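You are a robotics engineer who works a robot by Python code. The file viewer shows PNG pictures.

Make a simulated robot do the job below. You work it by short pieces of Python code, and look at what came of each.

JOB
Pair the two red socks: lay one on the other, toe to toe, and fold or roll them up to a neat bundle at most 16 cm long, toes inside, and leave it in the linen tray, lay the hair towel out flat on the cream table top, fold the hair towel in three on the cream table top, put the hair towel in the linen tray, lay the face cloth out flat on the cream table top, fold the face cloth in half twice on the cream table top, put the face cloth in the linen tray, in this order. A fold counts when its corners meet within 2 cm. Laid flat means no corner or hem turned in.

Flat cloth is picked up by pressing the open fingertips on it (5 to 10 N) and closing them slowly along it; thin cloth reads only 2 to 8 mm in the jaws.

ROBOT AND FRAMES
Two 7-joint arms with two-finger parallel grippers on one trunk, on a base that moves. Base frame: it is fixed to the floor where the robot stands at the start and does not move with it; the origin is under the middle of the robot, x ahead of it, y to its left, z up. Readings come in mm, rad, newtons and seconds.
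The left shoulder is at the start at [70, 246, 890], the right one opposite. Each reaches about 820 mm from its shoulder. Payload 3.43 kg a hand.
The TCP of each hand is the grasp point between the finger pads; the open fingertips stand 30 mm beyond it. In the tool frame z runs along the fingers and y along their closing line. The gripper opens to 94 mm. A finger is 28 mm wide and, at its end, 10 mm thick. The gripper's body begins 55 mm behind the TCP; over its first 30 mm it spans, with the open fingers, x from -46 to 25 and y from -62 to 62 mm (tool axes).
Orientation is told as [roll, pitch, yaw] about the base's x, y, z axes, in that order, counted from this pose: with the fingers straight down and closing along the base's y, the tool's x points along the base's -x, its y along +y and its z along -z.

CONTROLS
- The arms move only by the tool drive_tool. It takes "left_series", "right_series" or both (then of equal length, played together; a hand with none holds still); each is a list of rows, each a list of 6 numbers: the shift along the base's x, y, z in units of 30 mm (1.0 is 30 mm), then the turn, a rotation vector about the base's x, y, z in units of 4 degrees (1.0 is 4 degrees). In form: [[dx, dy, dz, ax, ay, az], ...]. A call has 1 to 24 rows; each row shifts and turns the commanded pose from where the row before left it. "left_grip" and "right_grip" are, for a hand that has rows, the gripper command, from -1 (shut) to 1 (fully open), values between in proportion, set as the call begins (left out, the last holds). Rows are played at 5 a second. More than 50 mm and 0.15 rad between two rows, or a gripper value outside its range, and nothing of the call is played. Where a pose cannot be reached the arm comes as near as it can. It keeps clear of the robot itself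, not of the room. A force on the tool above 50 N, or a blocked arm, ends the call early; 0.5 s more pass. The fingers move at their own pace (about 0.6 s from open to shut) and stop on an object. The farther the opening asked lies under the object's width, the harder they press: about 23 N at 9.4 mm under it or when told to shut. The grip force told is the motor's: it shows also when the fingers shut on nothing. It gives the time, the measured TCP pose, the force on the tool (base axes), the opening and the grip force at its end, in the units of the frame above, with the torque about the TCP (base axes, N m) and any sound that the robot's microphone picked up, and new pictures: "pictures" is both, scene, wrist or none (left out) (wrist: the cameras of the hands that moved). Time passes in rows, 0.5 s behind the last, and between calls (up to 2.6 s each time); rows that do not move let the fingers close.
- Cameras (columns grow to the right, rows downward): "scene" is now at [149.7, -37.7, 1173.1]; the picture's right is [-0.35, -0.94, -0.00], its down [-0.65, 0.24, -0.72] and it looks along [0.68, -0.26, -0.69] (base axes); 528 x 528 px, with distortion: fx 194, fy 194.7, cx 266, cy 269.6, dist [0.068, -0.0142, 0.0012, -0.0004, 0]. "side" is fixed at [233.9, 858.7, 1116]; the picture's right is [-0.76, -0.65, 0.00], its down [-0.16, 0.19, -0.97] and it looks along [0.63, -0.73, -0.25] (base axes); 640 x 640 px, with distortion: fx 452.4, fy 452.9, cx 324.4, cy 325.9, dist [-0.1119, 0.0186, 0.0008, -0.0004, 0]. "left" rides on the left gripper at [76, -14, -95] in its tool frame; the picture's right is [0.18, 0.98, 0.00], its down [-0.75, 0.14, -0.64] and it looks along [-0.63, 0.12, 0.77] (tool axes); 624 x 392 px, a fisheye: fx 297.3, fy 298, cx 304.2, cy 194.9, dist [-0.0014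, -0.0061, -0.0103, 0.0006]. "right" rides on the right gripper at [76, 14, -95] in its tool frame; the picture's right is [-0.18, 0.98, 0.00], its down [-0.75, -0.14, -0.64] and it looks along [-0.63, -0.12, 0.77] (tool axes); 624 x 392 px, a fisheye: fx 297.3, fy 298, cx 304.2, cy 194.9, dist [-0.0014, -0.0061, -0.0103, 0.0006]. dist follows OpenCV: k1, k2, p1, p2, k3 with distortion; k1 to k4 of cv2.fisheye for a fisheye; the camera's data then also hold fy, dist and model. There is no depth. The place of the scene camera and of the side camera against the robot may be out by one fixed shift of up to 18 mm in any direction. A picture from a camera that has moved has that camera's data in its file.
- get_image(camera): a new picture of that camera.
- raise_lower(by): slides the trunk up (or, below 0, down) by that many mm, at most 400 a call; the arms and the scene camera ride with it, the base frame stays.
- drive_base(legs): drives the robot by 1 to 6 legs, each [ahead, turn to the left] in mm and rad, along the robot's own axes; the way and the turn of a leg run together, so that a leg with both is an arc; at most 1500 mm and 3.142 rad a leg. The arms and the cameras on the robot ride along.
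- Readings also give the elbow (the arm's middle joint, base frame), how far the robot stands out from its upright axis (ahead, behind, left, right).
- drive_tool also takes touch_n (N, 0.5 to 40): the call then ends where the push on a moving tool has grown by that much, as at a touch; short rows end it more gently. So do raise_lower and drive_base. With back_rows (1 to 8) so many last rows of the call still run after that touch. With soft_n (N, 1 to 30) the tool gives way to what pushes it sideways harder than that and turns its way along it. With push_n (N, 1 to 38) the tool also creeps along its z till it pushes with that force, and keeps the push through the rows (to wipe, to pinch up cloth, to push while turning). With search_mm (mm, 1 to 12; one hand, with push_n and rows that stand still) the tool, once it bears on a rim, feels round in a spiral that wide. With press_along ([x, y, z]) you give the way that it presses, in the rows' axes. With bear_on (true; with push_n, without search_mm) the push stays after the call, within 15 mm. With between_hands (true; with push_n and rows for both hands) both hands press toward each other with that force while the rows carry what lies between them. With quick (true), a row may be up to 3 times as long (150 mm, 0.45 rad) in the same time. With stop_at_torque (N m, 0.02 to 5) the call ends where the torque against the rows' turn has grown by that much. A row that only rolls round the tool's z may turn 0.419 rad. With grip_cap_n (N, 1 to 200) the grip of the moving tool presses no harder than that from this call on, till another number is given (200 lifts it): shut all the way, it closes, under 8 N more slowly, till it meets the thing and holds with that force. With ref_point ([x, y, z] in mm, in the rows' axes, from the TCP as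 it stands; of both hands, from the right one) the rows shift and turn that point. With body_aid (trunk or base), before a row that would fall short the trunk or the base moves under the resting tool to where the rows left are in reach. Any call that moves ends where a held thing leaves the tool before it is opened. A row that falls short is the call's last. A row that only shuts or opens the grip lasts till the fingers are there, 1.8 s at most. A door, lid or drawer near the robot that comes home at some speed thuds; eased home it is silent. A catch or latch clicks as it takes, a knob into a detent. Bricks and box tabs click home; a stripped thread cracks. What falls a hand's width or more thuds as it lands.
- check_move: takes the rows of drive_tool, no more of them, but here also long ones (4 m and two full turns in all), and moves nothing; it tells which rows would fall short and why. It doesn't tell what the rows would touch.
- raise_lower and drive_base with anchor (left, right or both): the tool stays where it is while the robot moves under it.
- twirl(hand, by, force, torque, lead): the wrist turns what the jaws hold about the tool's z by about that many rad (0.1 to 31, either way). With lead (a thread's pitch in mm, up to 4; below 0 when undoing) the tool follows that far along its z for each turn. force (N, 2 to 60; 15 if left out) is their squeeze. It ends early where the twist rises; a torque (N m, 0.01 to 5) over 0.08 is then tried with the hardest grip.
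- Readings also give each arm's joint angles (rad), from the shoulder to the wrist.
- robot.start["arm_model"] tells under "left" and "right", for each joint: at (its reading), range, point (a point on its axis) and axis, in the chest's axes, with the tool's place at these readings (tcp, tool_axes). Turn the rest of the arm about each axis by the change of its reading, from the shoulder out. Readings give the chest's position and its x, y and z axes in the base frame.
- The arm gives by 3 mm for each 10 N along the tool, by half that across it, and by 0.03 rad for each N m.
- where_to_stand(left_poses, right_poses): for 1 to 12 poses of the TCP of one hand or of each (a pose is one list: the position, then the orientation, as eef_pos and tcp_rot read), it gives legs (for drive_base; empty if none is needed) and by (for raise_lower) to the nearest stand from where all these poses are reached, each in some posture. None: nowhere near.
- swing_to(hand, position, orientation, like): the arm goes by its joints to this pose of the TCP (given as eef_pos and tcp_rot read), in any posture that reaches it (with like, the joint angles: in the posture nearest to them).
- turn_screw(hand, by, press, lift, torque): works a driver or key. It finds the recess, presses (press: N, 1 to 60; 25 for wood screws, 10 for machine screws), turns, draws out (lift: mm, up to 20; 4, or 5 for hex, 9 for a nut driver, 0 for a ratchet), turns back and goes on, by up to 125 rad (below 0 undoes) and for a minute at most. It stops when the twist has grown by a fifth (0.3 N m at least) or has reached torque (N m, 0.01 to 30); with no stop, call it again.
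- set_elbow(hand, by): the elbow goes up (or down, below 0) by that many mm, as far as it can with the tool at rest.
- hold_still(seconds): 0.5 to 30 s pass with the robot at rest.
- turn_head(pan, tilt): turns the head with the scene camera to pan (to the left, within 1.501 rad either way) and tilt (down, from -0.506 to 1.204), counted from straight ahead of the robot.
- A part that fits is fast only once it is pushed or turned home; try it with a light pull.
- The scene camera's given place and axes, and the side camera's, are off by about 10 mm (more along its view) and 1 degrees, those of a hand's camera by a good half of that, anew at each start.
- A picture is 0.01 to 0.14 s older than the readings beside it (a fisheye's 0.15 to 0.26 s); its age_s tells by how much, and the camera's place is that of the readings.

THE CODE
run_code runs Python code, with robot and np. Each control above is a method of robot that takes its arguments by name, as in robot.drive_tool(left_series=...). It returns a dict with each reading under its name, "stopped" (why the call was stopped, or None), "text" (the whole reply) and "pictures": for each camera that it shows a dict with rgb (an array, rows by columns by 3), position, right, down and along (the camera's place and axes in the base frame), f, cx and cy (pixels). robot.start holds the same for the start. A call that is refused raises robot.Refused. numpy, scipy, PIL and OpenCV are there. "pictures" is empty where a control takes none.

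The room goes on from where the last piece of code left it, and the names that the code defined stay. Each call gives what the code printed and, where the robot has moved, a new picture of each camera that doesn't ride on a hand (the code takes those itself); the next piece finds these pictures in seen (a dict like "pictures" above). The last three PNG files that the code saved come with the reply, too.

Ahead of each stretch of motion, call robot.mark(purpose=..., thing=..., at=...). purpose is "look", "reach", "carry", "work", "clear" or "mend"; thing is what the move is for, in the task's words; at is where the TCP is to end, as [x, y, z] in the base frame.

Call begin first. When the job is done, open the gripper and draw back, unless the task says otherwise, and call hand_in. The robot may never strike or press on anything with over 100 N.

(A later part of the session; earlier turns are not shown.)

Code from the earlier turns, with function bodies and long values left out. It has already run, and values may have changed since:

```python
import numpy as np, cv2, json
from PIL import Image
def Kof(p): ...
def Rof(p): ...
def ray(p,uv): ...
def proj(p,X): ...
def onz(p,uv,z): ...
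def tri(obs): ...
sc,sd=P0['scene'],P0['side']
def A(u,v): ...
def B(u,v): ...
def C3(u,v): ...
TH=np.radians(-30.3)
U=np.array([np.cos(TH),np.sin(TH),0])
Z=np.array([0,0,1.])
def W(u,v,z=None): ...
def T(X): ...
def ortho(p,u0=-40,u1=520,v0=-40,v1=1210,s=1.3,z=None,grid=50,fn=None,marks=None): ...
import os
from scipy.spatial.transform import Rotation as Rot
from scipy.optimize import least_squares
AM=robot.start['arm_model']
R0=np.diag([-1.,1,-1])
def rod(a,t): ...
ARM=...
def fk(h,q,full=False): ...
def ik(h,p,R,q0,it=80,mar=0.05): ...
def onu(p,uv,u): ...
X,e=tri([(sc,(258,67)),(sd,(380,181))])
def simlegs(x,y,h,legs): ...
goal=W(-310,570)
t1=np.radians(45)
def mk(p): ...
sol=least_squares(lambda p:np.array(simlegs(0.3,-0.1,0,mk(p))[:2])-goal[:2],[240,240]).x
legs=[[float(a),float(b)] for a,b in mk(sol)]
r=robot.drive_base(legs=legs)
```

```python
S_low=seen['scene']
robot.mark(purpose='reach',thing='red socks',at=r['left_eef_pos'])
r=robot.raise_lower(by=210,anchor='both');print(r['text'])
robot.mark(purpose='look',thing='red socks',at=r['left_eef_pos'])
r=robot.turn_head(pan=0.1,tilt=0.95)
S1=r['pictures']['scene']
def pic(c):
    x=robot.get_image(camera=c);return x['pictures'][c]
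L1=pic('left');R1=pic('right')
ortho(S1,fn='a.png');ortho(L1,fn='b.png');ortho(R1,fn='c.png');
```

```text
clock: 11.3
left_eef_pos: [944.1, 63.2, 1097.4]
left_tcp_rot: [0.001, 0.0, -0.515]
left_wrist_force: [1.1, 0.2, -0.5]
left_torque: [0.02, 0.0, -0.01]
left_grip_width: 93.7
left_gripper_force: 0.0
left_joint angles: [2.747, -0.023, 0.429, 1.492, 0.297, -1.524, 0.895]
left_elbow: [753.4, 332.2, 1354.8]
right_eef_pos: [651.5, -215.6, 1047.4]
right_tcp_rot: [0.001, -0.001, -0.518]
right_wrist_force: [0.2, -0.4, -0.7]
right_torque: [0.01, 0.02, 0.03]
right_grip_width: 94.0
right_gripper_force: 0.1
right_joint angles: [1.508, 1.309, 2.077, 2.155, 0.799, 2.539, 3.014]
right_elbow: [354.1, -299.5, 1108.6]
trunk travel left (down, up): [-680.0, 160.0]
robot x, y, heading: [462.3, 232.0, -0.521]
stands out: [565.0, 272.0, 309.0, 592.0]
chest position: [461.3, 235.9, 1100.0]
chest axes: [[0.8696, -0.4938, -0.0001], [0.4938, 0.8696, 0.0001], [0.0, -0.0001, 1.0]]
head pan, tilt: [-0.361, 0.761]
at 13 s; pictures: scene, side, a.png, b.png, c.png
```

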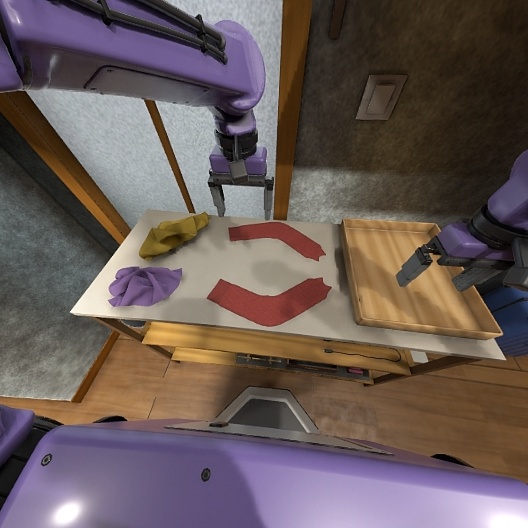

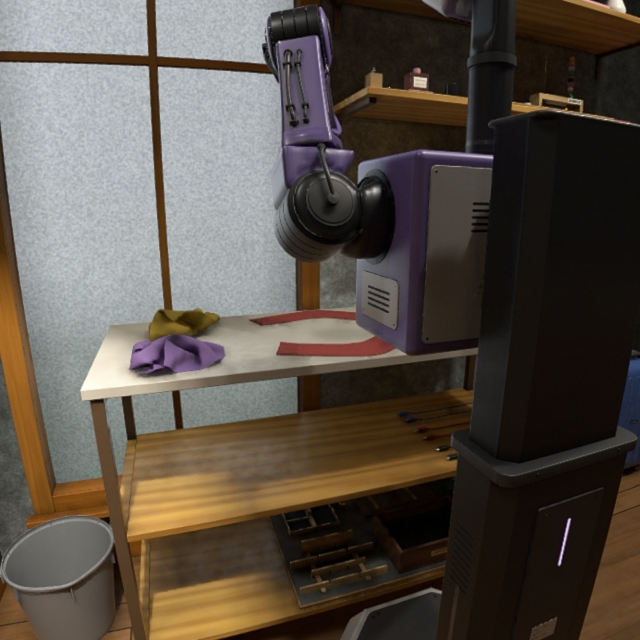

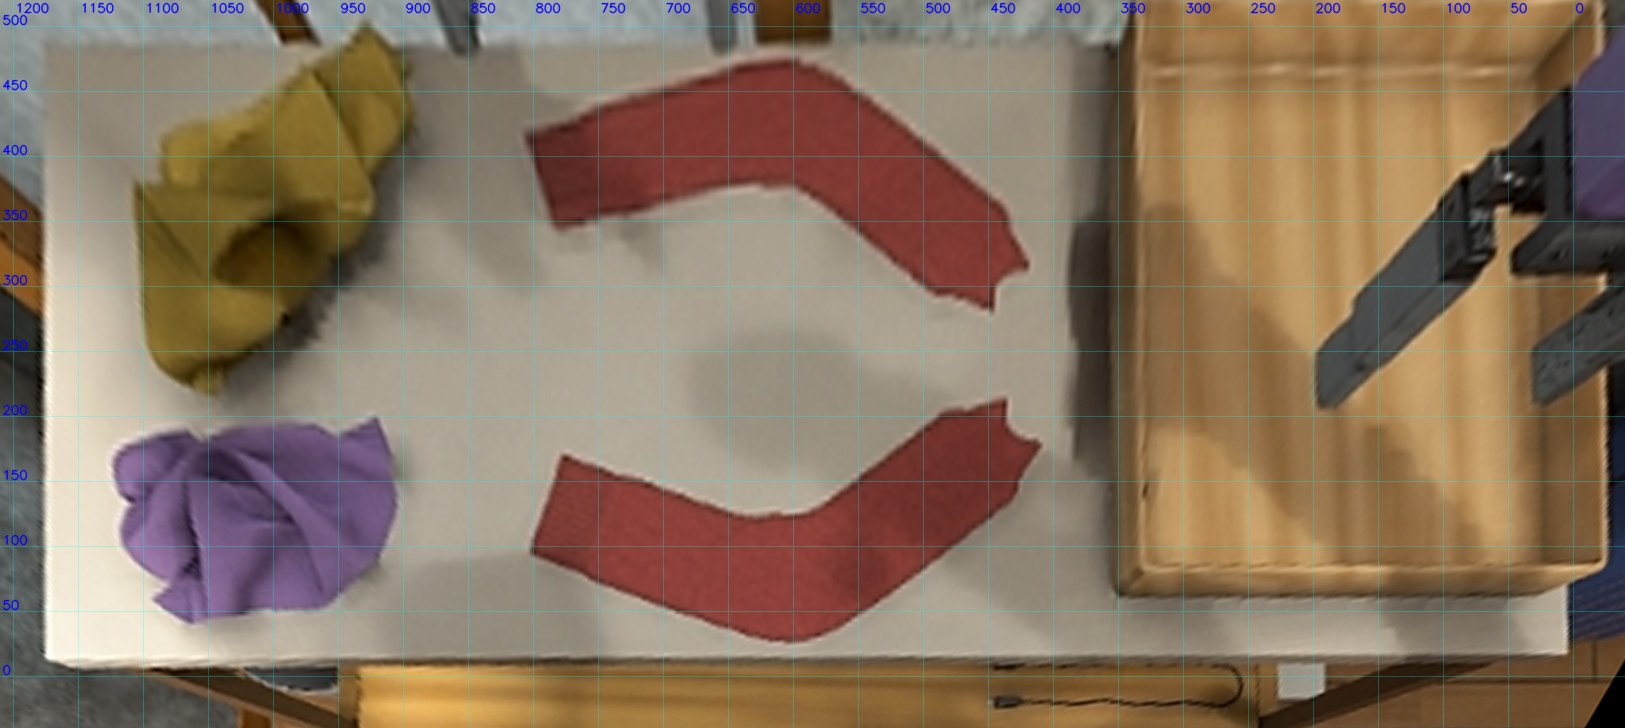

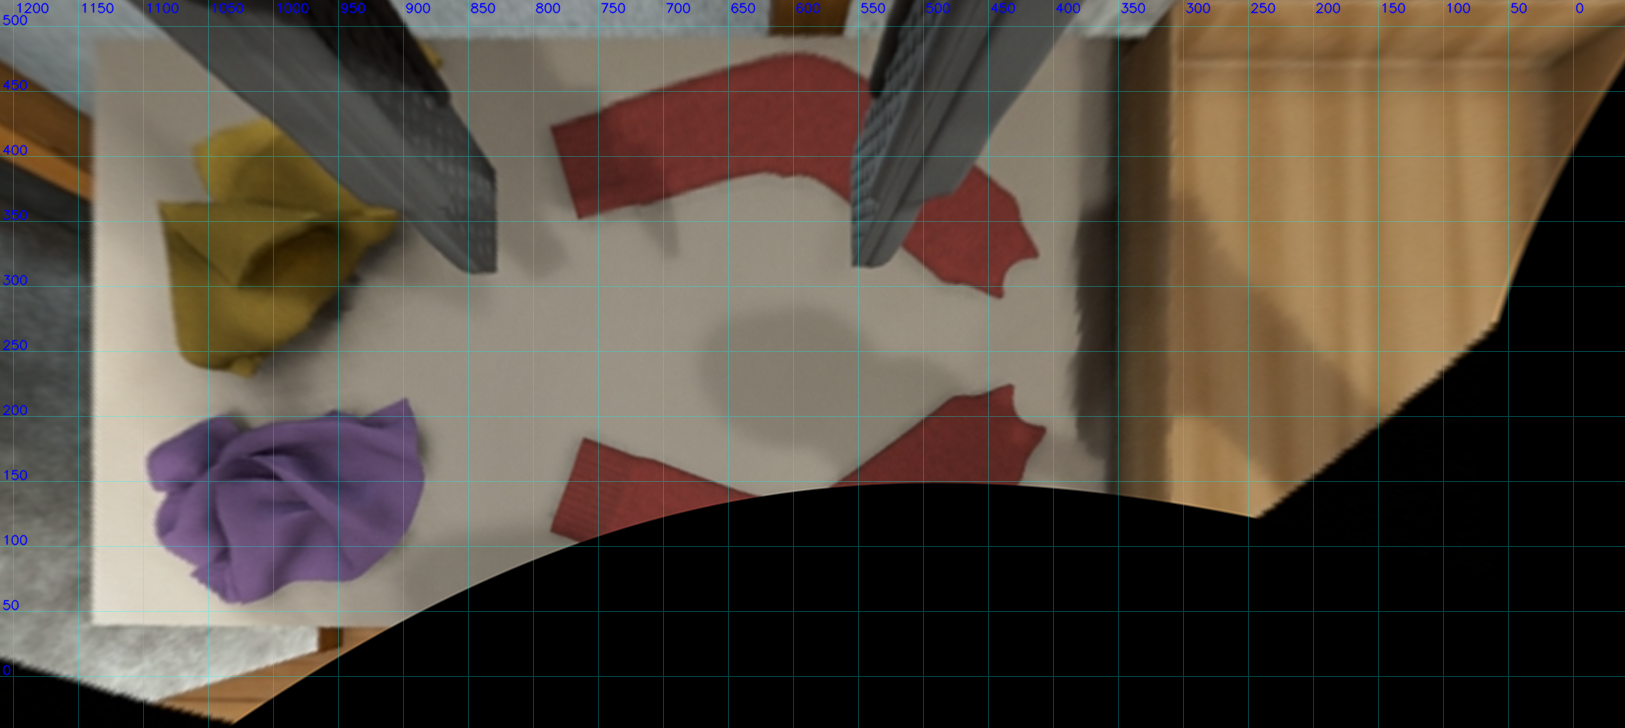

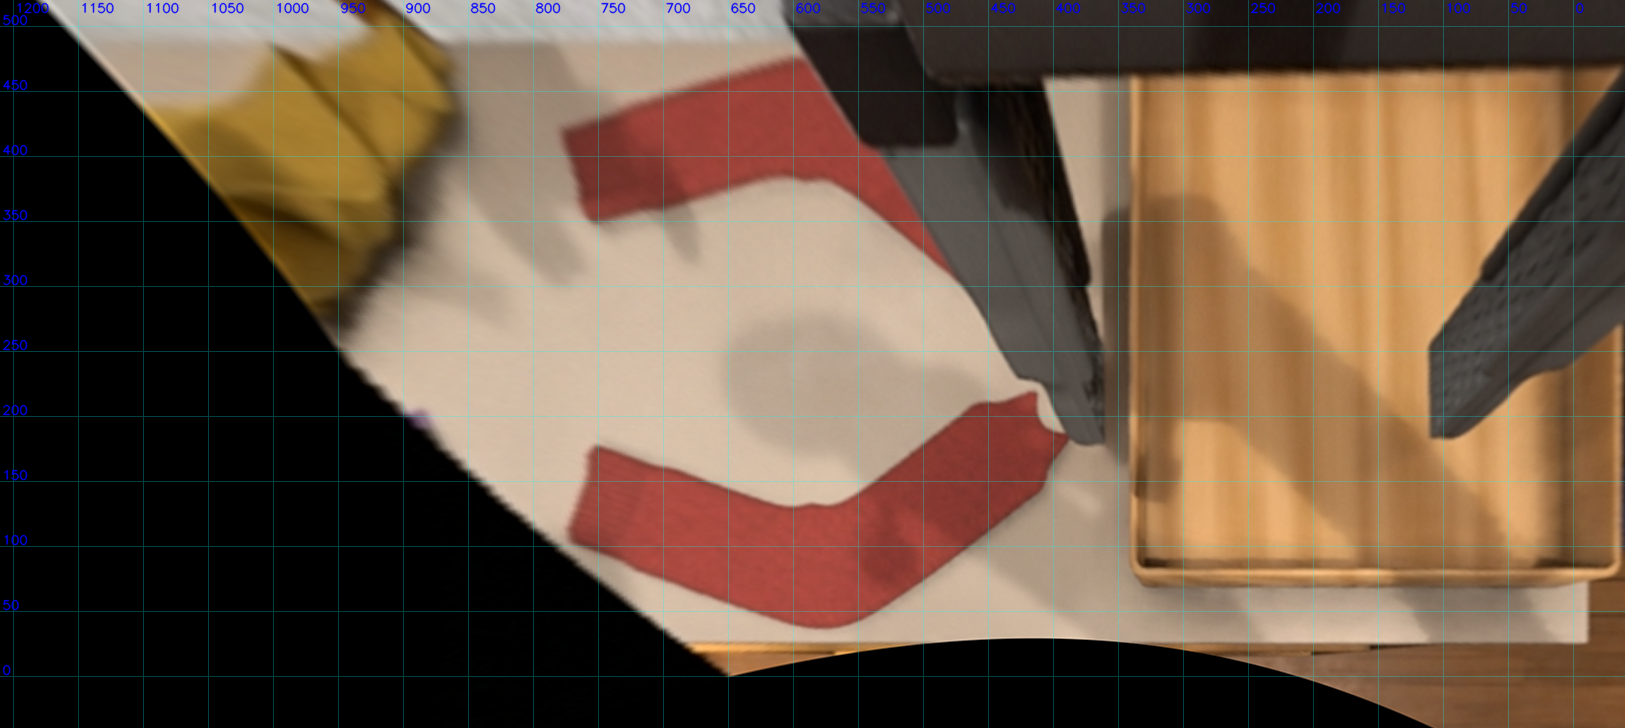

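```python
def Rtool(rpy): return Rot.from_euler('xyz',rpy).as_matrix()@R0
def pose(r,h): return np.array(r[h+'_eef_pos'],float),Rtool(r[h+'_tcp_rot'])
CAMT={'left':(np.array([76,-14,-95.])),'right':np.array([76,14,-95.])}
def fingerbox(w):
    segs=[]
    for s in (-1,1):
        c=[np.array([x,s*y,30.]) for x,y in ((-14,w/2),(14,w/2),(14,w/2+10),(-14,w/2+10))]
        for i in range(4): segs.append((c[i],c[(i+1)%4]));segs.append((c[i],c[i]-[0,0,40]))
    return segs
def zoom(p,box,k,segs=None,pts=None,fn=None,ticks=10,gain=1.0):
    x0,y0,x1,y1=box
    im=cv2.resize(p['rgb'][y0:y1,x0:x1],None,fx=k,fy=k,interpolation=cv2.INTER_CUBIC)
    if gain!=1: im=(255*(im/255.)**(1/gain)).astype(np.uint8)
    f=lambda uv:(int(round((uv[0]-x0+.5)*k-.5)),int(round((uv[1]-y0+.5)*k-.5)))
    for a,b in (segs or []):
        uv=proj(p,np.linspace(a,b,6))
        if (uv<-5000).any():continue
        for i in range(5): cv2.line(im,f(uv[i]),f(uv[i+1]),(0,255,0),1,cv2.LINE_AA)
    if pts is not None:
        for uv in proj(p,pts): cv2.circle(im,f(uv),4,(0,255,255),1,cv2.LINE_AA)
    if ticks:
        for x in range(-(-x0//ticks)*ticks,x1,ticks):
            c=f((x,0))[0];cv2.line(im,(c,0),(c,6),(255,255,0),1);cv2.putText(im,str(x),(c-10,18),0,.35,(255,255,0),1,cv2.LINE_AA)
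        for y in range(-(-y0//ticks)*ticks,y1,ticks):
            c=f((0,y))[1];cv2.line(im,(0,c),(6,c),(255,255,0),1);cv2.putText(im,str(y),(8,c+4),0,.35,(255,255,0),1,cv2.LINE_AA)
    if fn: Image.fromarray(im).save(fn)
    return im
rL=robot.get_image(camera='left');print(rL.keys())
st1=r
for h,p,fn in (('left',L1,'a.png'),('right',R1,'b.png')):
    t,R=pose(st1,h)
    print(h,(p['position']-t)@R,Rof(p)@R)
    zoom(p,(100,0,520,290),4,[(t+R@a,t+R@b) for a,b in fingerbox(94)],fn=fn,ticks=20,gain=1.3)
segs=[]
for h in ('left','right'):
    t,R=pose(st1,h);segs+=[(t+R@a,t+R@b) for a,b in fingerbox(94)]
zoom(S1,(180,160,520,340),5,segs,fn='c.png',ticks=20);
```

```text
dict_keys(['stopped', 'text', 'taken', 'pictures'])
left [ 77.5771904  -16.1161184  -96.21616422] [[ 1.82994325e-01  9.83196491e-01  6.83196669e-04]
 [-7.53217508e-01  1.40694211e-01 -6.42559627e-01]
 [-6.31793715e-01  1.17102614e-01  7.66317486e-01]]
right [ 76.41856565  14.38424854 -94.56212888] [[-1.81723777e-01  9.83389244e-01 -9.34888600e-04]
 [-7.55491063e-01 -1.40173814e-01 -6.39885323e-01]
 [-6.29370658e-01 -1.15627521e-01  7.68414512e-01]]
at 13 s; pictures: a.png, b.png, c.png
```

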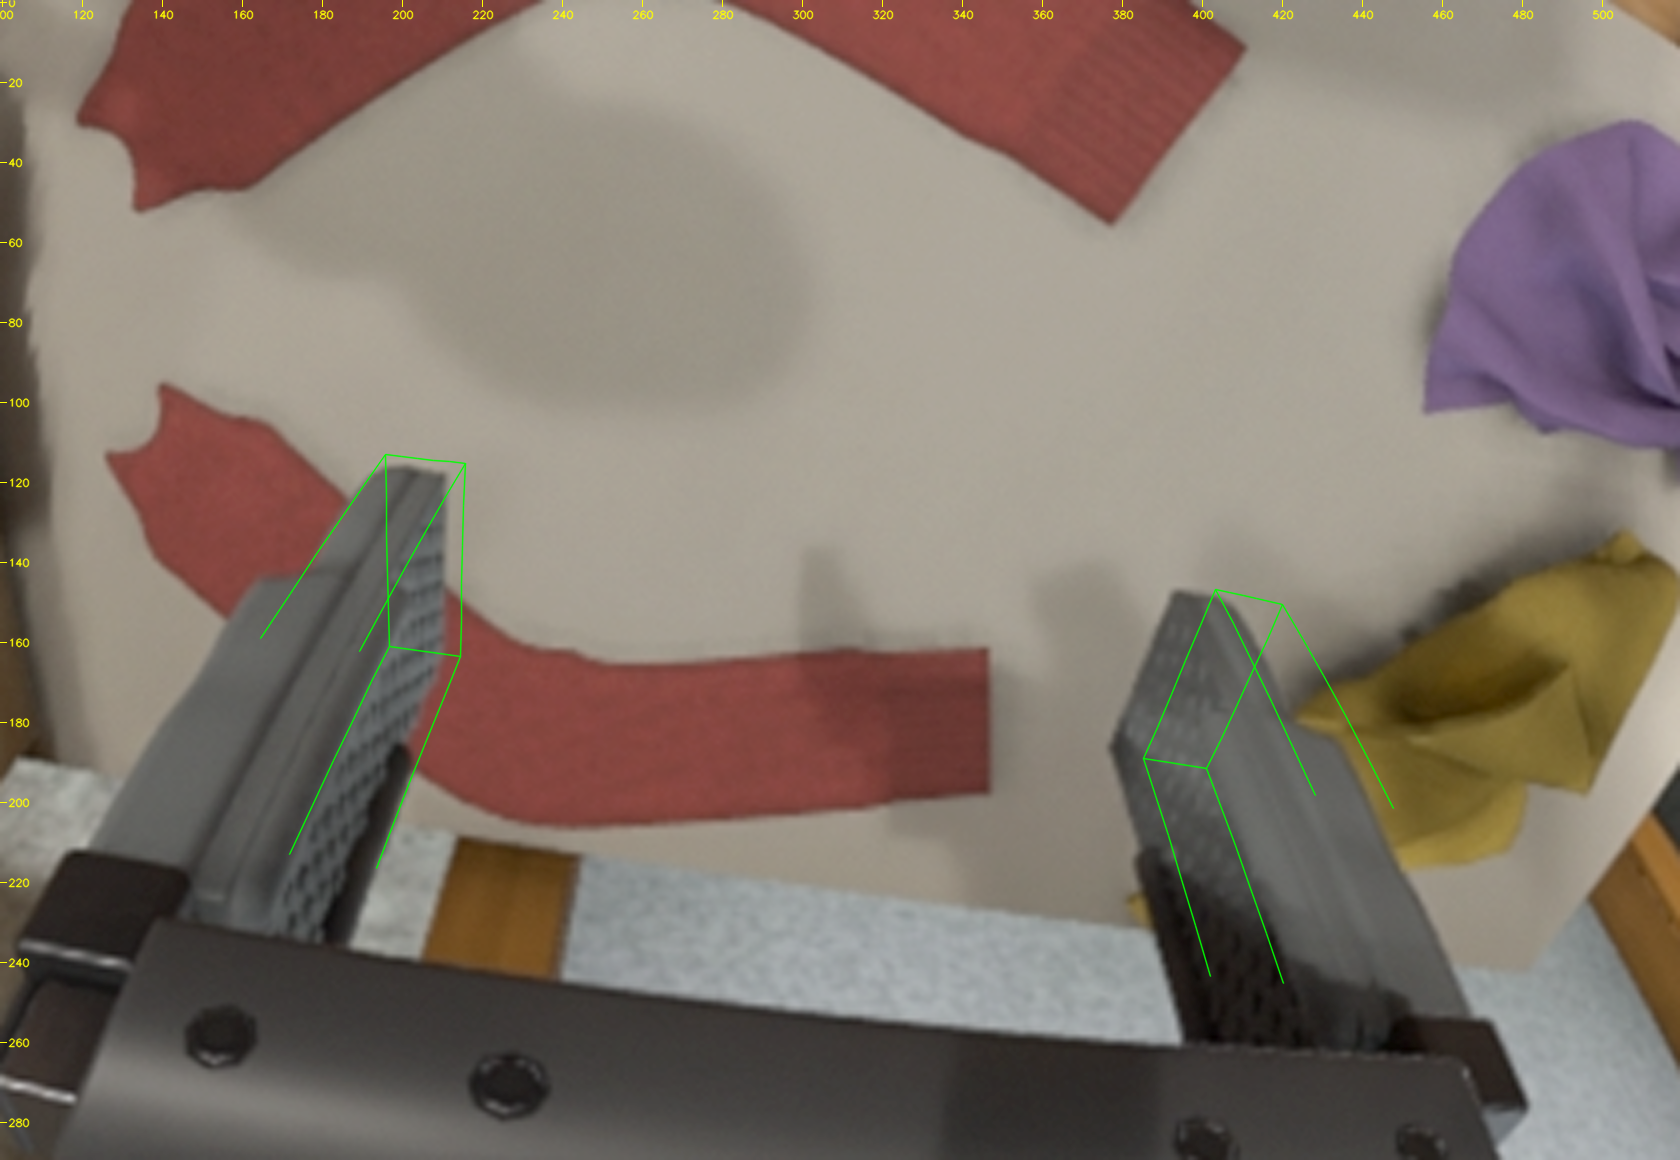

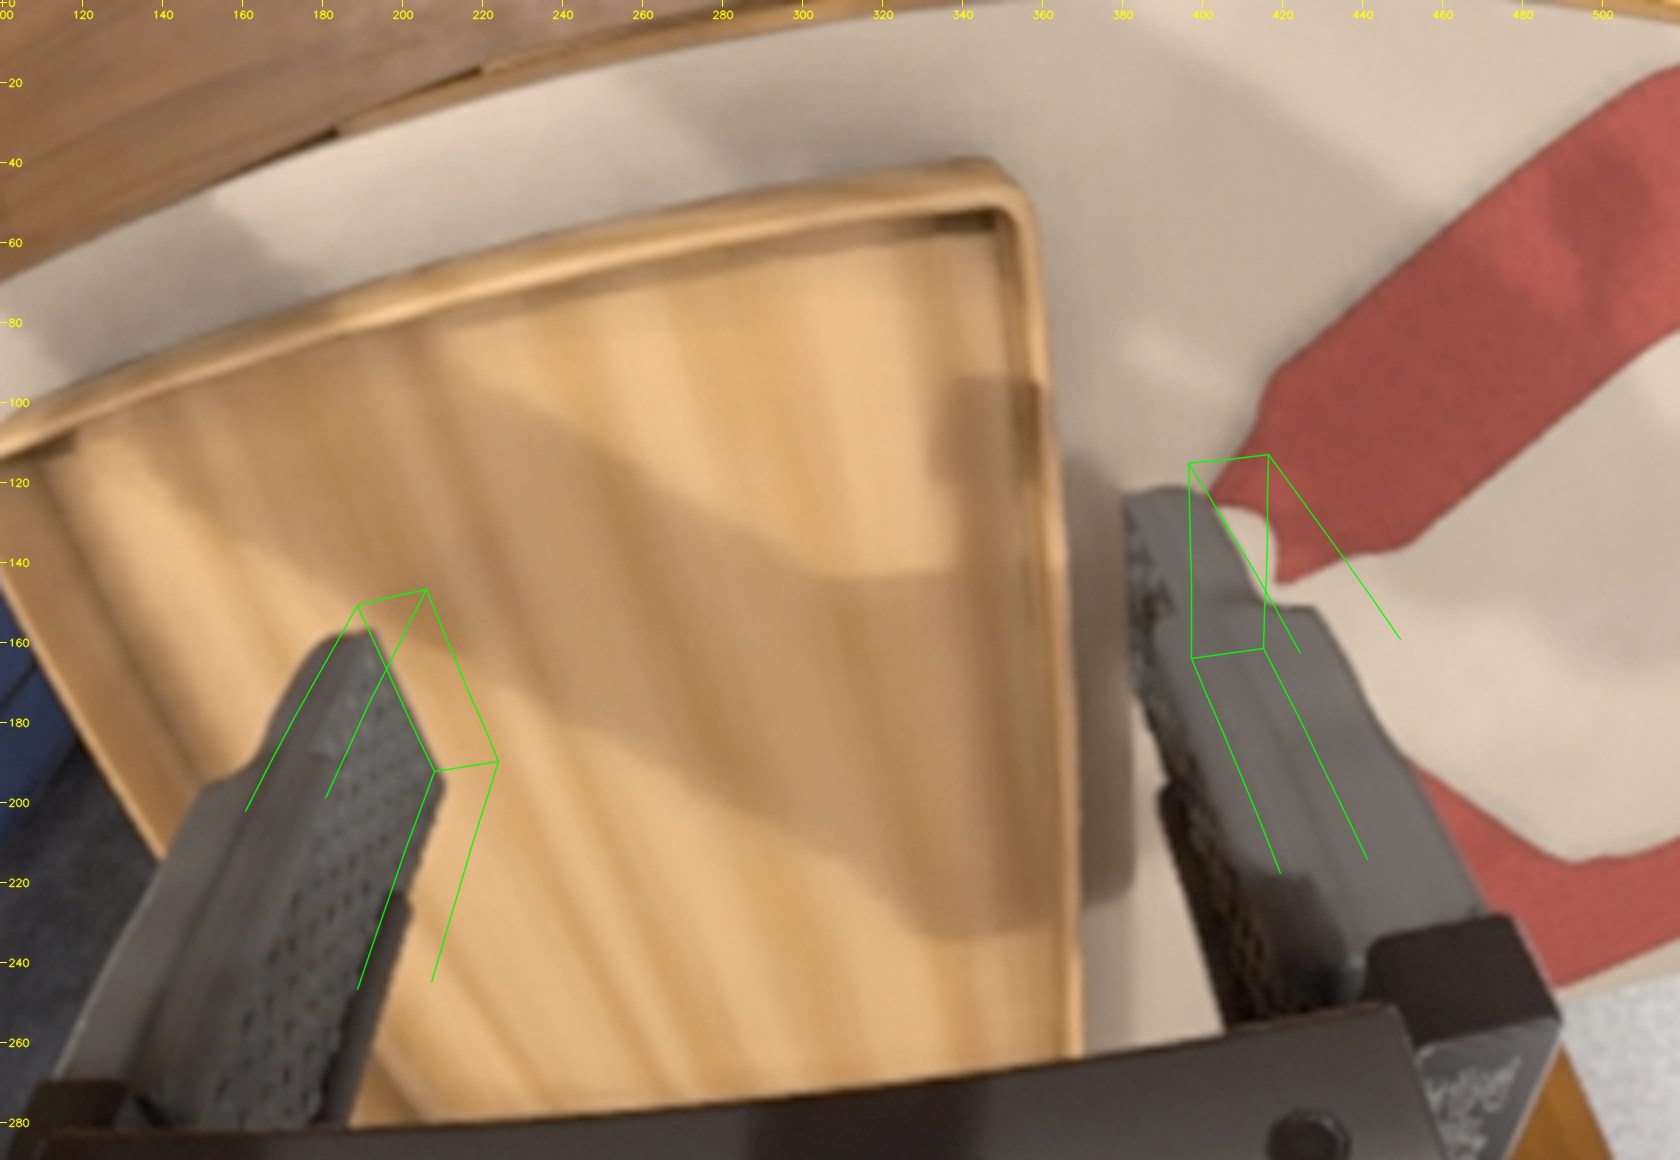

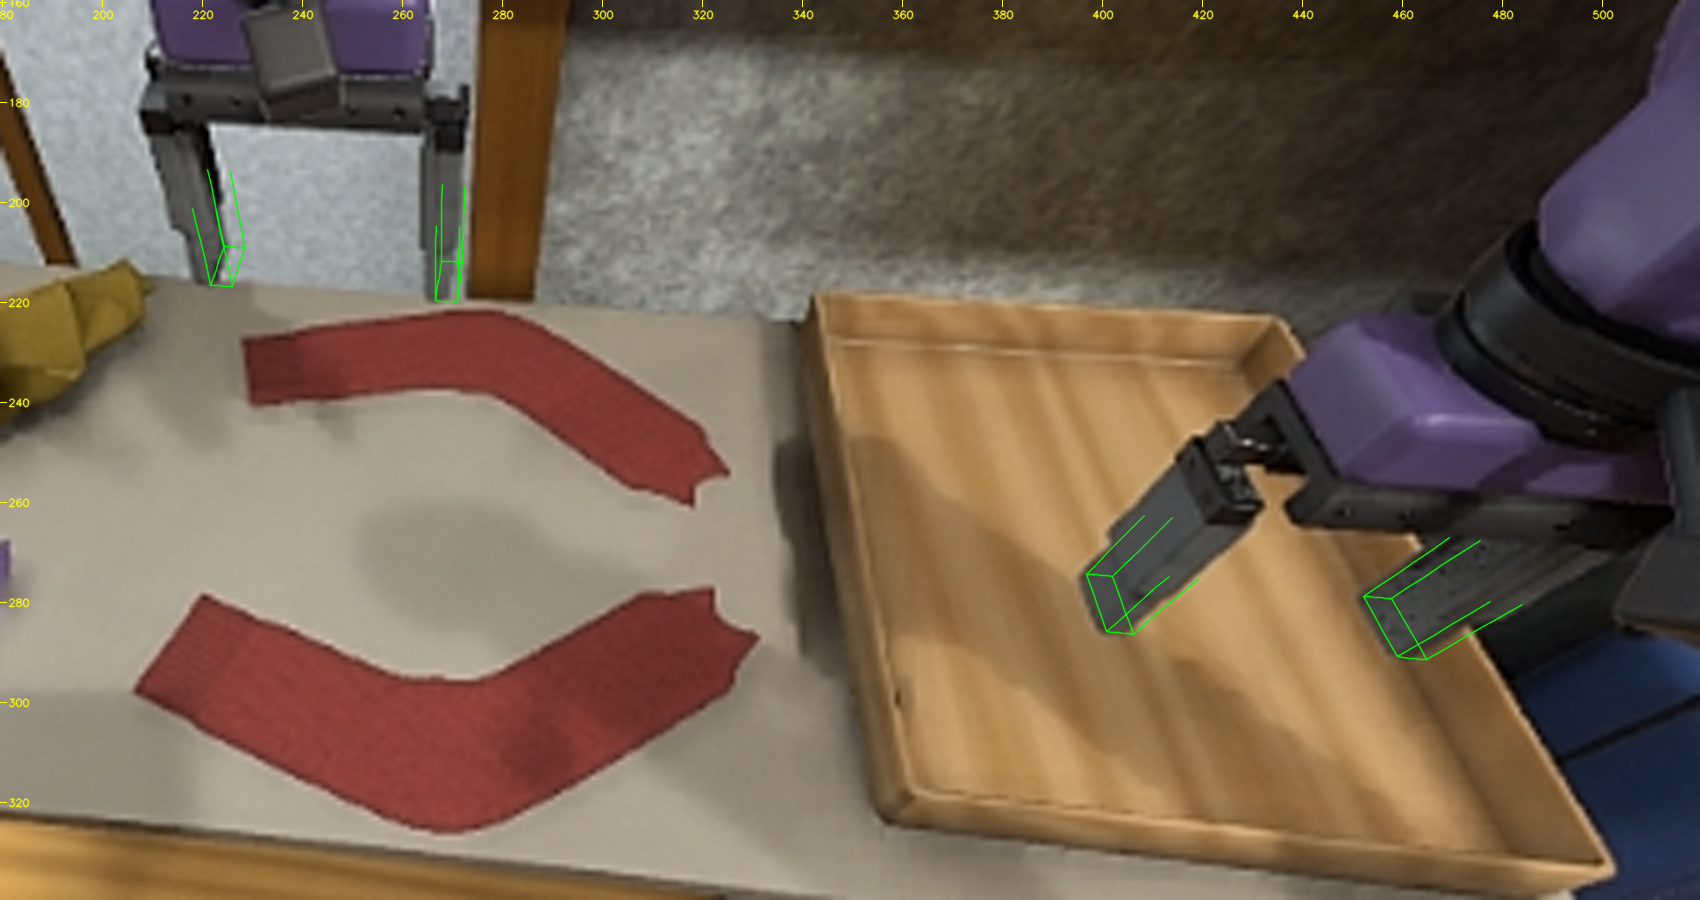

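```python
def zp(x0,y0,k): return lambda X,Y:(x0+(X+.5)/k-.5,y0+(Y+.5)/k-.5)
zl=zp(100,0,4);zs=zp(180,160,5)
def op(p): return lambda X,Y:tuple(proj(p,W(520-Y/1.3,1210-X/1.3,814.))[0])
oS,oL,oR,oD=op(S1),op(L1),op(R1),op(sd)
OBS=[] # (cam, pic, name, uv, sigma)
def add(cam,p,d,sig=0.7):
    for k,uv in d.items(): OBS.append((cam,p,k,np.array(uv,float),sig))
add('left',L1,dict(nA=zl(78,122),nB=zl(135,211),fB=zl(160,385),fA=zl(106,454),nCi=zl(1112,225),nCo=zl(1247,47),fCi=zl(989,648),fCo=zl(990,793),tBL=zl(1533,970),tFL=oL(92,624),x_pc=zl(1424,412),x_yc=zl(1589,794)))
add('right',R1,dict(nA=zl(1208,502),nB=zl(1277,583),nCi=oR(594,445),nCo=oR(567,542),fCi=oR(590,224),fCo=oR(560,128),tFR=oR(1588,642),x_tFL=zl(1030,190),x_tFR=oR(1622,573)),1.0)
add('scene',S1,dict(fCo=zs(243,340),fCi=zs(251,406),fA=zs(731,472),fB=zs(694,508),nB=zs(713,588),nA=zs(760,635),nCi=zs(202,594),nCo=zs(134,691),tFR=oS(1567,654),tFL=oS(45,659),tBL=oS(45,44),x_pc=oS(378,417),x_yc=oS(134,183),x_tFL=zs(908,795),x_tFR=zs(1614,868),x_tBL=zs(816,294)),0.5)
add('side',sd,dict(tFR=B(1572,218),tFL=B(63,391),tBL=B(153,197),nCo=B(650,285),nCi=B(661,246),fCi=B(607,195),fCo=B(568,180),nA=B(1075,222),x_tFL=B(1218,186),x_tFR=B(1521,155),x_tBL=B(987,94)),0.7)
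KN=[] # known points: (cam,pic,X,uv,sig)
for h,p,uvs in (('left',L1,[zl(446,474),zl(443,672),zl(1176,590),zl(1110,745)]),('right',R1,[zl(374,627),zl(446,785),zl(1123,495),zl(1131,690)])):
    _,R=pose(st1,h);t=p['position']-R@CAMT[h]
    for X,uv in zip([(13,-47,30),(-13,-47,30),(13,47,30),(-13,47,30)],uvs): KN.append((h,p,t+R@np.array(X,float),np.array(uv),1.5))
    if h=='left':
        KN.append(('scene',S1,t+R@np.array([13,52,30.]),np.array(zs(205,283)),0.8));KN.append(('scene',S1,t+R@np.array([13,-52,30.]),np.array(zs(441,300)),0.8))
    else:
        for X,uv in (((13,52,30),zs(1116,633)),((-13,56,30),zs(1080,572)),((-13,-47,30),zs(1362,596)),((13,-47,30),zs(1397,656))): KN.append(('scene',S1,t+R@np.array(X,float),np.array(uv),0.8))
CAMS=['scene','side','left','right']
CAL={c:np.zeros(6) for c in CAMS}
def corr(p,c6):
    R=Rof(p);q=dict(p);q['position']=np.array(p['position'])+c6[:3]@R
    R2=Rot.from_rotvec(np.radians(c6[3:])).as_matrix().T@R
    q['right'],q['down'],q['along']=R2;return q
def BA(zprior=(814,20)):
    names=sorted({o[2] for o in OBS})
    X0=[]
    for n in names:
        o=[(p,uv) for c,p,k,uv,s in OBS if k==n];X0.append(tri(o)[0])
    x0=np.r_[np.zeros(24),814,np.ravel(X0)]
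    def res(x):
        cal={c:x[6*i:6*i+6] for i,c in enumerate(CAMS)};zt=x[24];P=dict(zip(names,x[25:].reshape(-1,3)));out=[];cache={}
        def g(c,p):
            if id(p) not in cache: cache[id(p)]=corr(p,cal[c])
            return cache[id(p)]
        for c,p,k,uv,s in OBS: out+=list((proj(g(c,p),P[k])[0]-uv)/s)
        for c,p,X,uv,s in KN: out+=list((proj(g(c,p),X)[0]-uv)/s)
        for n in names:
            if n.startswith('t'): out.append((P[n][2]-zt)/0.3)
            elif not n.startswith('x_'): out.append((P[n][2]-zt-3)/1.0)
        for c in CAMS:
            st,sr=((12,0.8) if c in('scene','side') else (4,0.45));out+=list(cal[c][:3]/st)+list(cal[c][3:]/sr)
        out.append((zt-zprior[0])/zprior[1]);return np.array(out)
    so=least_squares(res,x0,loss='soft_l1');x=so.x
    for i,c in enumerate(CAMS): CAL[c]=x[6*i:6*i+6];print(c,CAL[c].round(2))
    print('zt',x[24],'rms',np.sqrt(np.mean(so.fun**2)),'max',np.abs(so.fun).max())
    P=dict(zip(names,x[25:].reshape(-1,3)))
    return P,x[24],so
PT,zt,so=BA()
for n in PT: print(n,T(PT[n]).round(1))
print(np.round(so.fun[:2*len(OBS)+2*len(KN)],1))
```

```text
scene [ 1.4  -0.43  8.88  0.08  0.59  0.25]
side [-11.16   1.35  17.78  -0.3    0.27  -0.07]
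left [ 0.64  0.53 -6.36  0.17  0.47  0.3 ]
right [ 8.42 -4.21 -0.17  0.11 -0.11  0.14]
zt 798.999651509912 rms 0.8056396763619389 max 6.19208895439426
fA [325.6 407.  802.1]
fB [292.7 435.5 801.9]
fCi [356.5 775.4 802.2]
fCo [430.3 797.6 801.9]
nA [188.4 400.  801.3]
nB [223.  426.2 801.6]
nCi [180.5 770.3 803.1]
nCo [105.4 797.  801.8]
tBL [ 504.1 1172.5  799. ]
tFL [  27.6 1175.3  799. ]
tFR [ 22.8 -13.9 799. ]
x_pc [213.  915.2 800. ]
x_tBL [475.8 342.7 849. ]
x_tFL [ 69.2 344.4 846.1]
x_tFR [ 69.4  11.3 848.3]
x_yc [ 327.4 1038.6  868.6]
[-0.3 -0.1 -0.2 -0.2  0.1 -0.3  0.1  0.4  0.4  0.4 -0.2 -0.   0.5  0.1
  0.4  0.1 -1.   0.   0.3 -0.4  0.   0.  -0.  -0.   0.1  0.1  0.7  0.3
 -0.7 -0.2  0.1  0.3 -0.4  0.4 -0.5 -0.3 -0.1 -0.4 -0.2 -0.8  1.8  0.5
 -0.1 -0.4  0.  -0.   0.1  1.   0.2 -0.7  0.4 -0.1 -0.7  0.2  0.7  0.2
 -0.2  0.4 -0.1 -0.8  0.1 -0.3 -0.8  0.4  0.1  0.  -0.  -0.   0.4 -0.7
  0.5  0.8  0.4  0.3  1.   0.4 -0.1 -0.2 -0.  -0.1 -0.1 -0.4 -0.   1.9
  0.7  0.7  0.5 -0.1  0.2 -6.2 -1.2  0.1 -0.4 -0.1 -0.6 -0.1 -0.2  0.3
 -0.1 -3.8 -0.3  0.4  0.2  0.2  0.2 -0.3 -1.1 -0.7 -0.5  0.4 -0.5 -0.1
  0.4  0.6  0.4 -1.7 -0.3 -0.2  0.9  1.2 -0.3  0.5 -1.  -0.2]
at 13 s; pictures: none, as the robot has not moved
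```

```python
ZT=800.
TO=PT['tFR'].copy();TO[2]=0
d=PT['tFL']-PT['tFR'];TH=np.arctan2(d[1],d[0])-np.pi/2
U=np.array([np.cos(TH),np.sin(TH),0]);V=np.array([-np.sin(TH),np.cos(TH),0])
RT=np.c_[U,V,Z]
print(np.degrees(TH),T([461.5,234,0]))
for n in PT: print(n,T(PT[n]).round(0))
RAW=[]
def pic(c):
    p=robot.get_image(camera=c)['pictures'][c];RAW.append((c,p));return corr(p,CAL[c])
S=pic('scene');L=pic('left');D=pic('side')
ortho(S,v1=1220,fn='a.png')
ortho(L,u0=0,u1=500,v0=820,v1=1220,s=2.2,z=825,fn='b.png')
zoom(D,(110,290,260,390),10,fn='c.png');
```

```text
-30.532225927654398 [-332.84774562  585.59018693    0.        ]
fA [301. 422. 802.]
fB [268. 450. 802.]
fCi [331. 791. 802.]
fCo [404. 813. 802.]
nA [164. 415. 801.]
nB [198. 441. 802.]
nCi [155. 785. 803.]
nCo [ 79. 811. 802.]
tBL [ 476. 1188.  799.]
tFL [   0. 1189.  799.]
tFR [  0.   0. 799.]
x_pc [186. 930. 800.]
x_tBL [452. 358. 849.]
x_tFL [ 45. 358. 846.]
x_tFR [ 46.  25. 848.]
x_yc [ 300. 1054.  869.]
at 13 s; pictures: a.png, b.png, c.png
```

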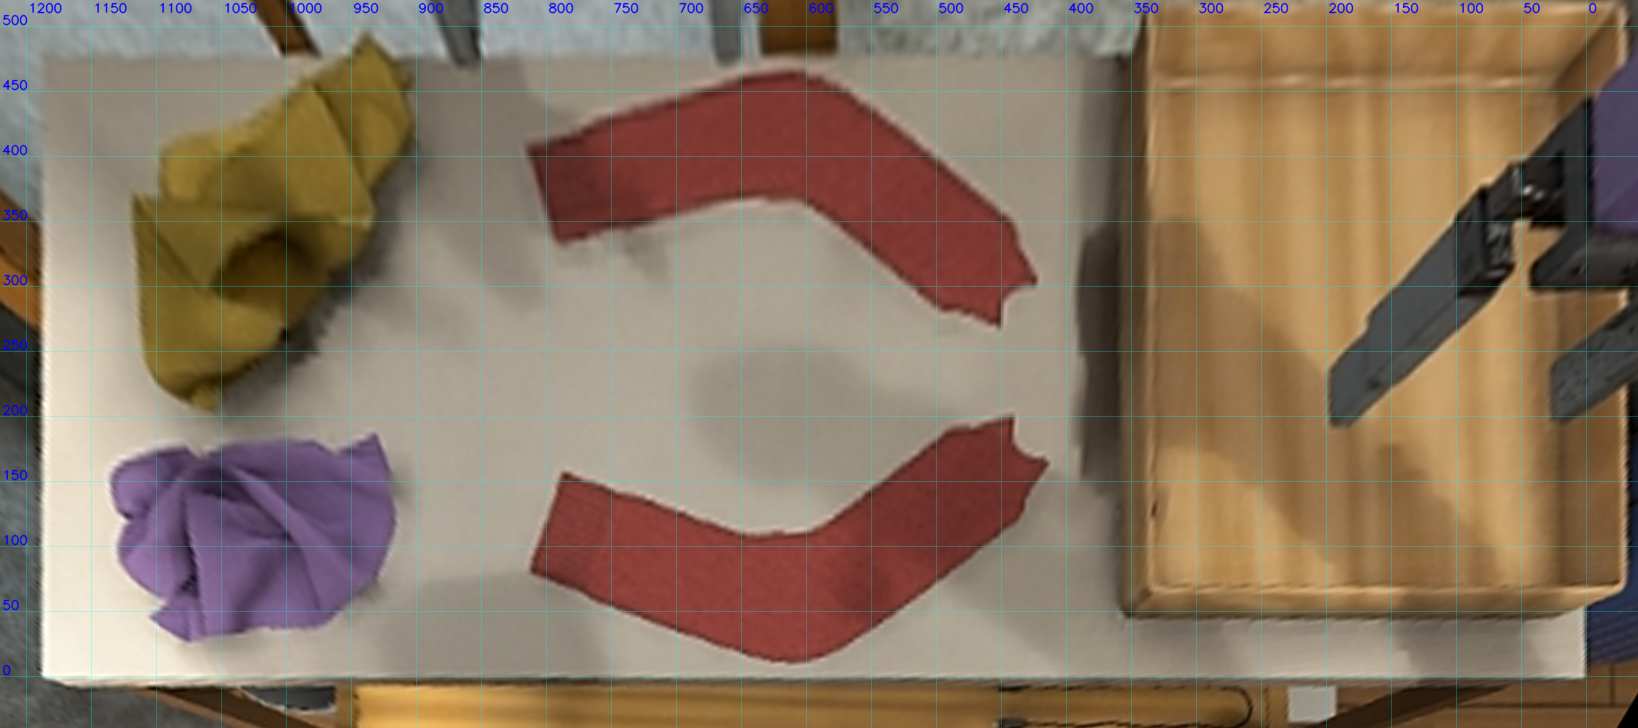

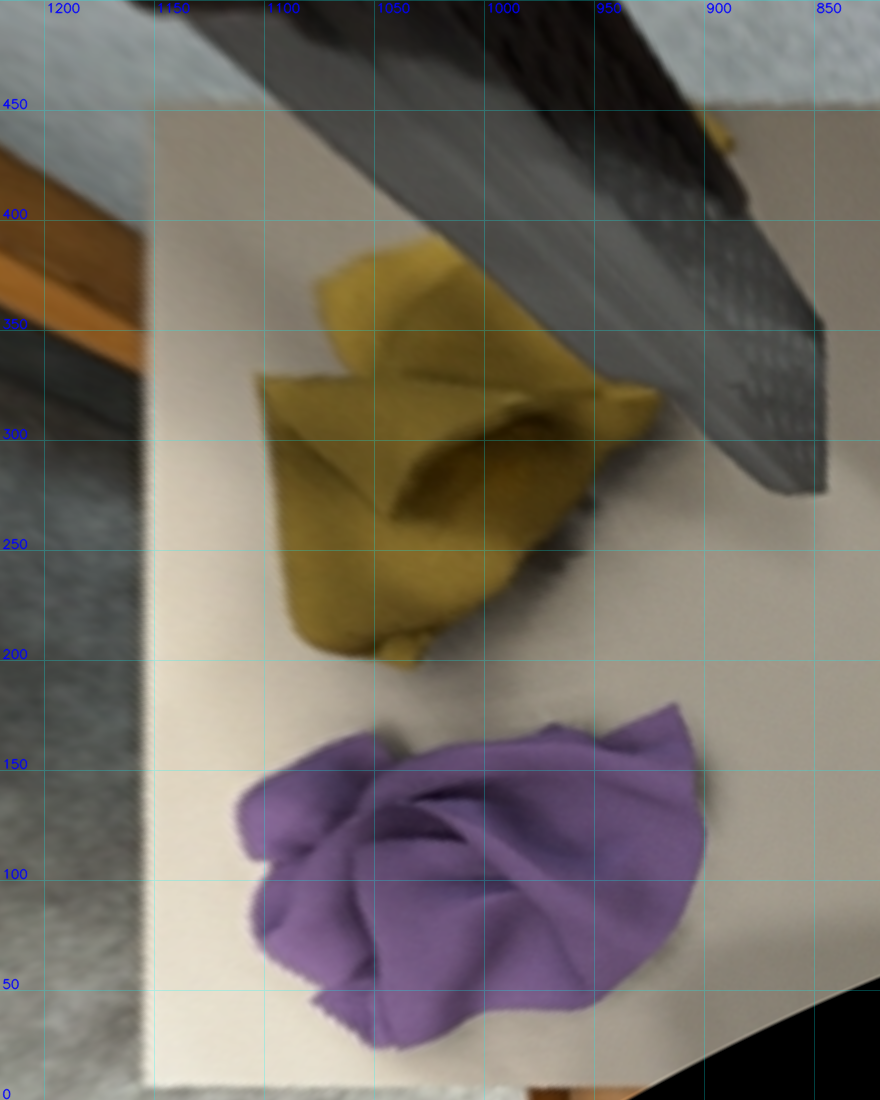

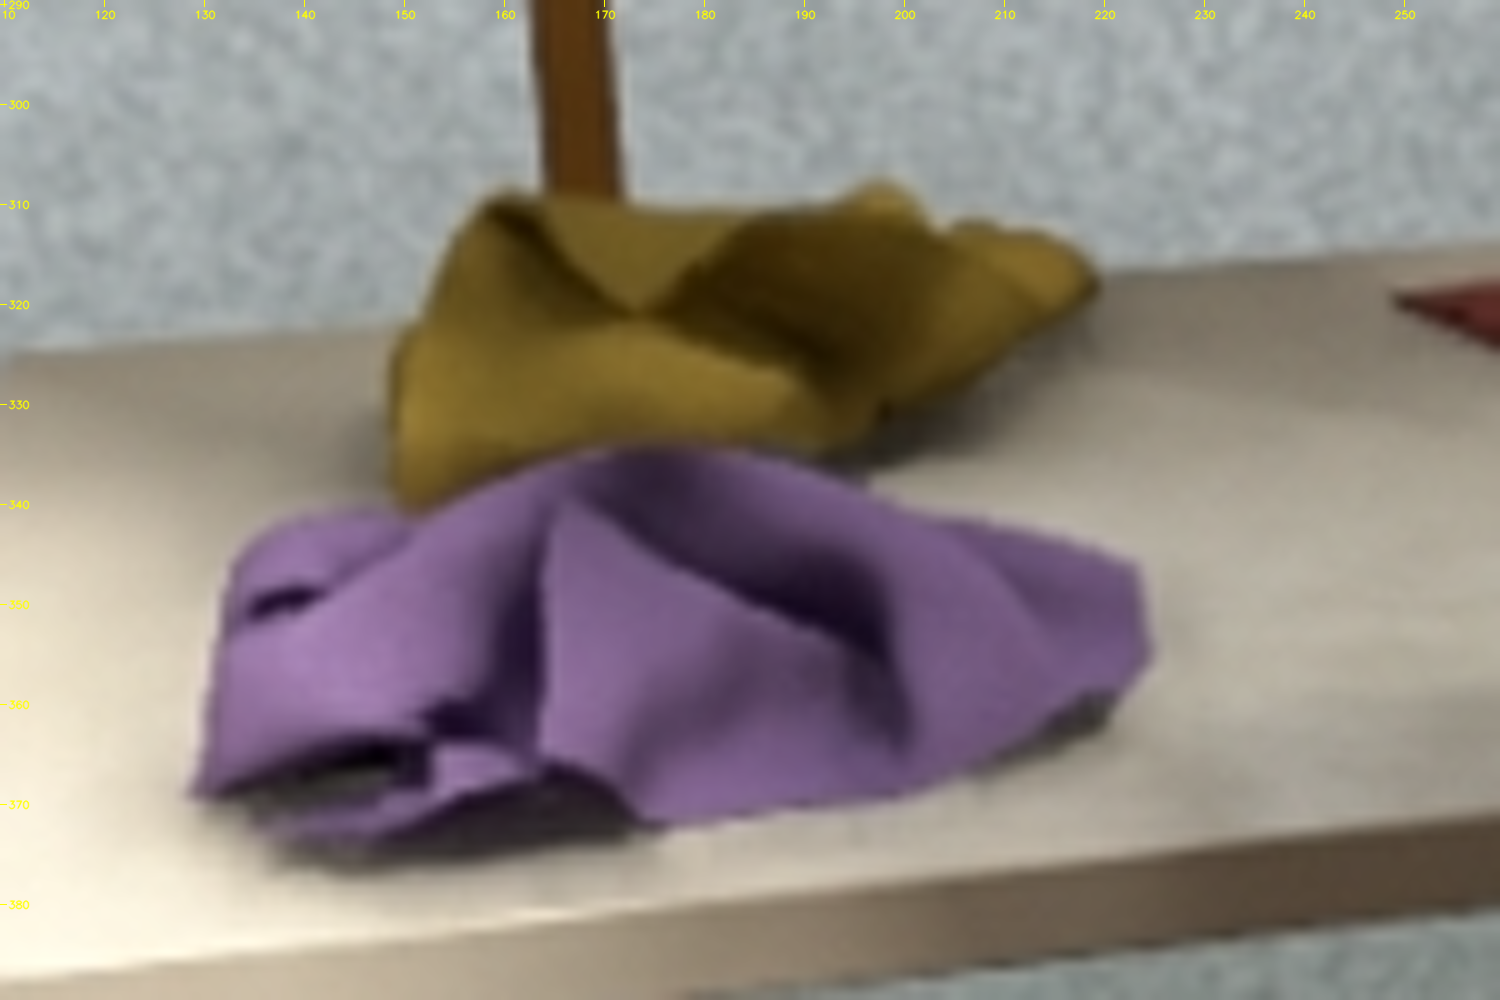

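```python
zoom(S,(130,320,430,440),5,fn='a.png',gain=1.3)
Sl=corr(S_low,CAL['scene'])
for a,b in (((215,473),(247,386.5)),((272,440),(289,390))):
    X,e=tri([(Sl,a),(S,b)]);print('base corner',T(X).round(),e)
def Rt(yaw=0,tilt=0,tdir=0):
    # table-frame tool orientation: yaw about the vertical, then fingers lean by tilt toward the direction tdir (deg from +u to +v)
    ax=np.array([np.sin(np.radians(tdir)),-np.cos(np.radians(tdir)),0])
    return RT@rod(ax,np.radians(tilt))@rod(Z,np.radians(yaw))@R0
ST=dict(st1)
def chest(st=None):
    st=st or ST;return np.array(st['chest position'],float),np.array(st['chest axes'],float).T
def ikw(h,X,R,q0=None,du=0,dz=0,dth=0):
    c,C=chest();c=c+du*U+dz*Z;C=rod(Z,np.radians(dth))@C
    return ik(h,C.T@(X-c),C.T@R,ST[h+'_joint angles'] if q0 is None else q0)
for h,pts in (('left',[(376,773,830),(240,770,1000),(108,770,830)]),('right',[(305,465,830),(230,460,1000),(160,458,830)])):
    for p in pts:
        q,e=ikw(h,W(*p),Rt(0),du=35);print(h,p,q.round(2),round(e,4))
print(ST['left_joint angles'],ST['right_joint angles'])
```

```text
base corner [-86. 701. 151.] [0.25913453285841637, 0.14626278546555102]
base corner [-81. 483. 177.] [0.04171683908733451, 0.02485698772408233]
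left (376, 773, 830) [ 1.72 -0.04  0.27  0.54  0.13 -1.42  0.57] 0.0002
left (240, 770, 1000) [ 2.58  0.09  0.28  1.56  0.09 -1.25  0.65] 0.0
left (108, 770, 830) [ 2.51 -0.01  0.21  2.13 -0.18 -0.47  0.55] 0.0001
right (305, 465, 830) [ 0.99  0.27  2.32  1.2  -0.01  2.28  2.94] 0.0005
right (230, 460, 1000) [1.32 0.52 2.16 1.6  0.16 2.74 2.94] 0.0
right (160, 458, 830) [ 0.63  0.5   2.41  1.91 -0.26  2.65  2.95] 0.0002
[2.747, -0.023, 0.429, 1.492, 0.298, -1.525, 0.895] [1.51, 1.309, 2.077, 2.154, 0.798, 2.541, 3.012]
at 13 s; pictures: a.png
```

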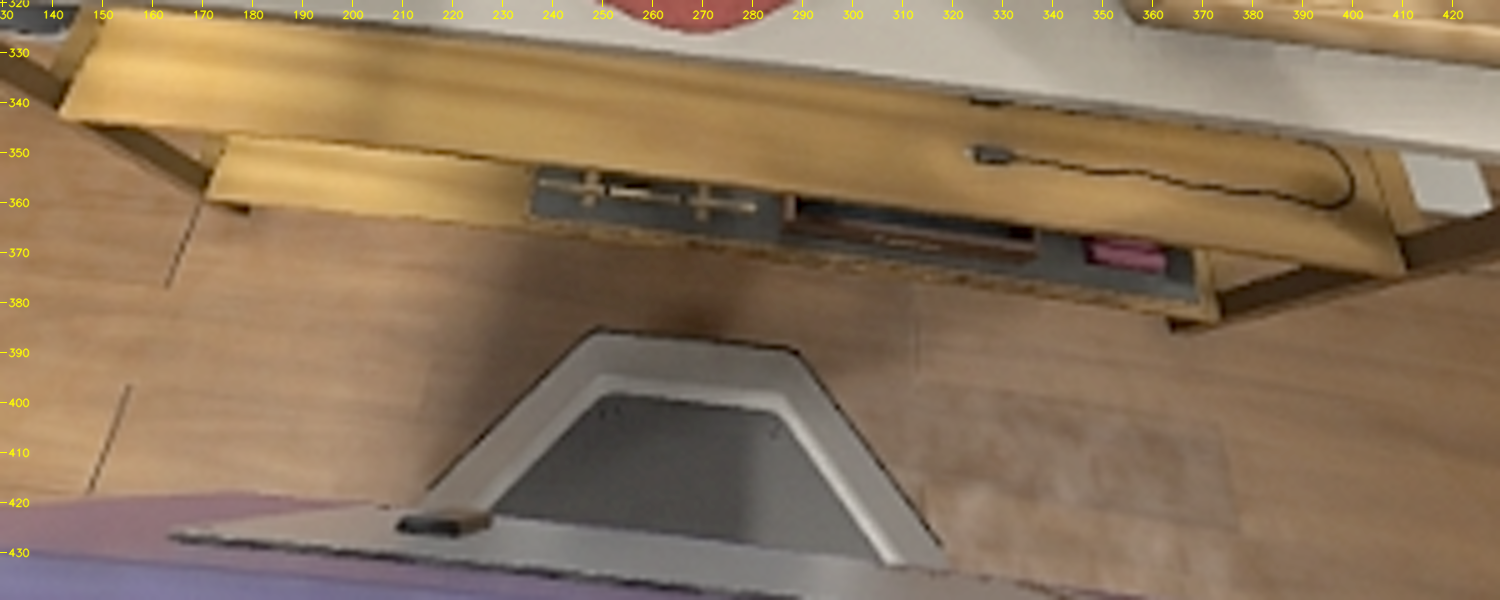

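```python
zoom(S,(240,0,440,240),5,fn='a.png',gain=1.5)
zoom(Sl,(130,0,330,240),5,fn='b.png',gain=1.5)
zoom(corr(sd,CAL['side']),(230,130,430,330),5,fn='c.png',gain=1.5);
```

```text
at 13 s; pictures: a.png, b.png, c.png
```

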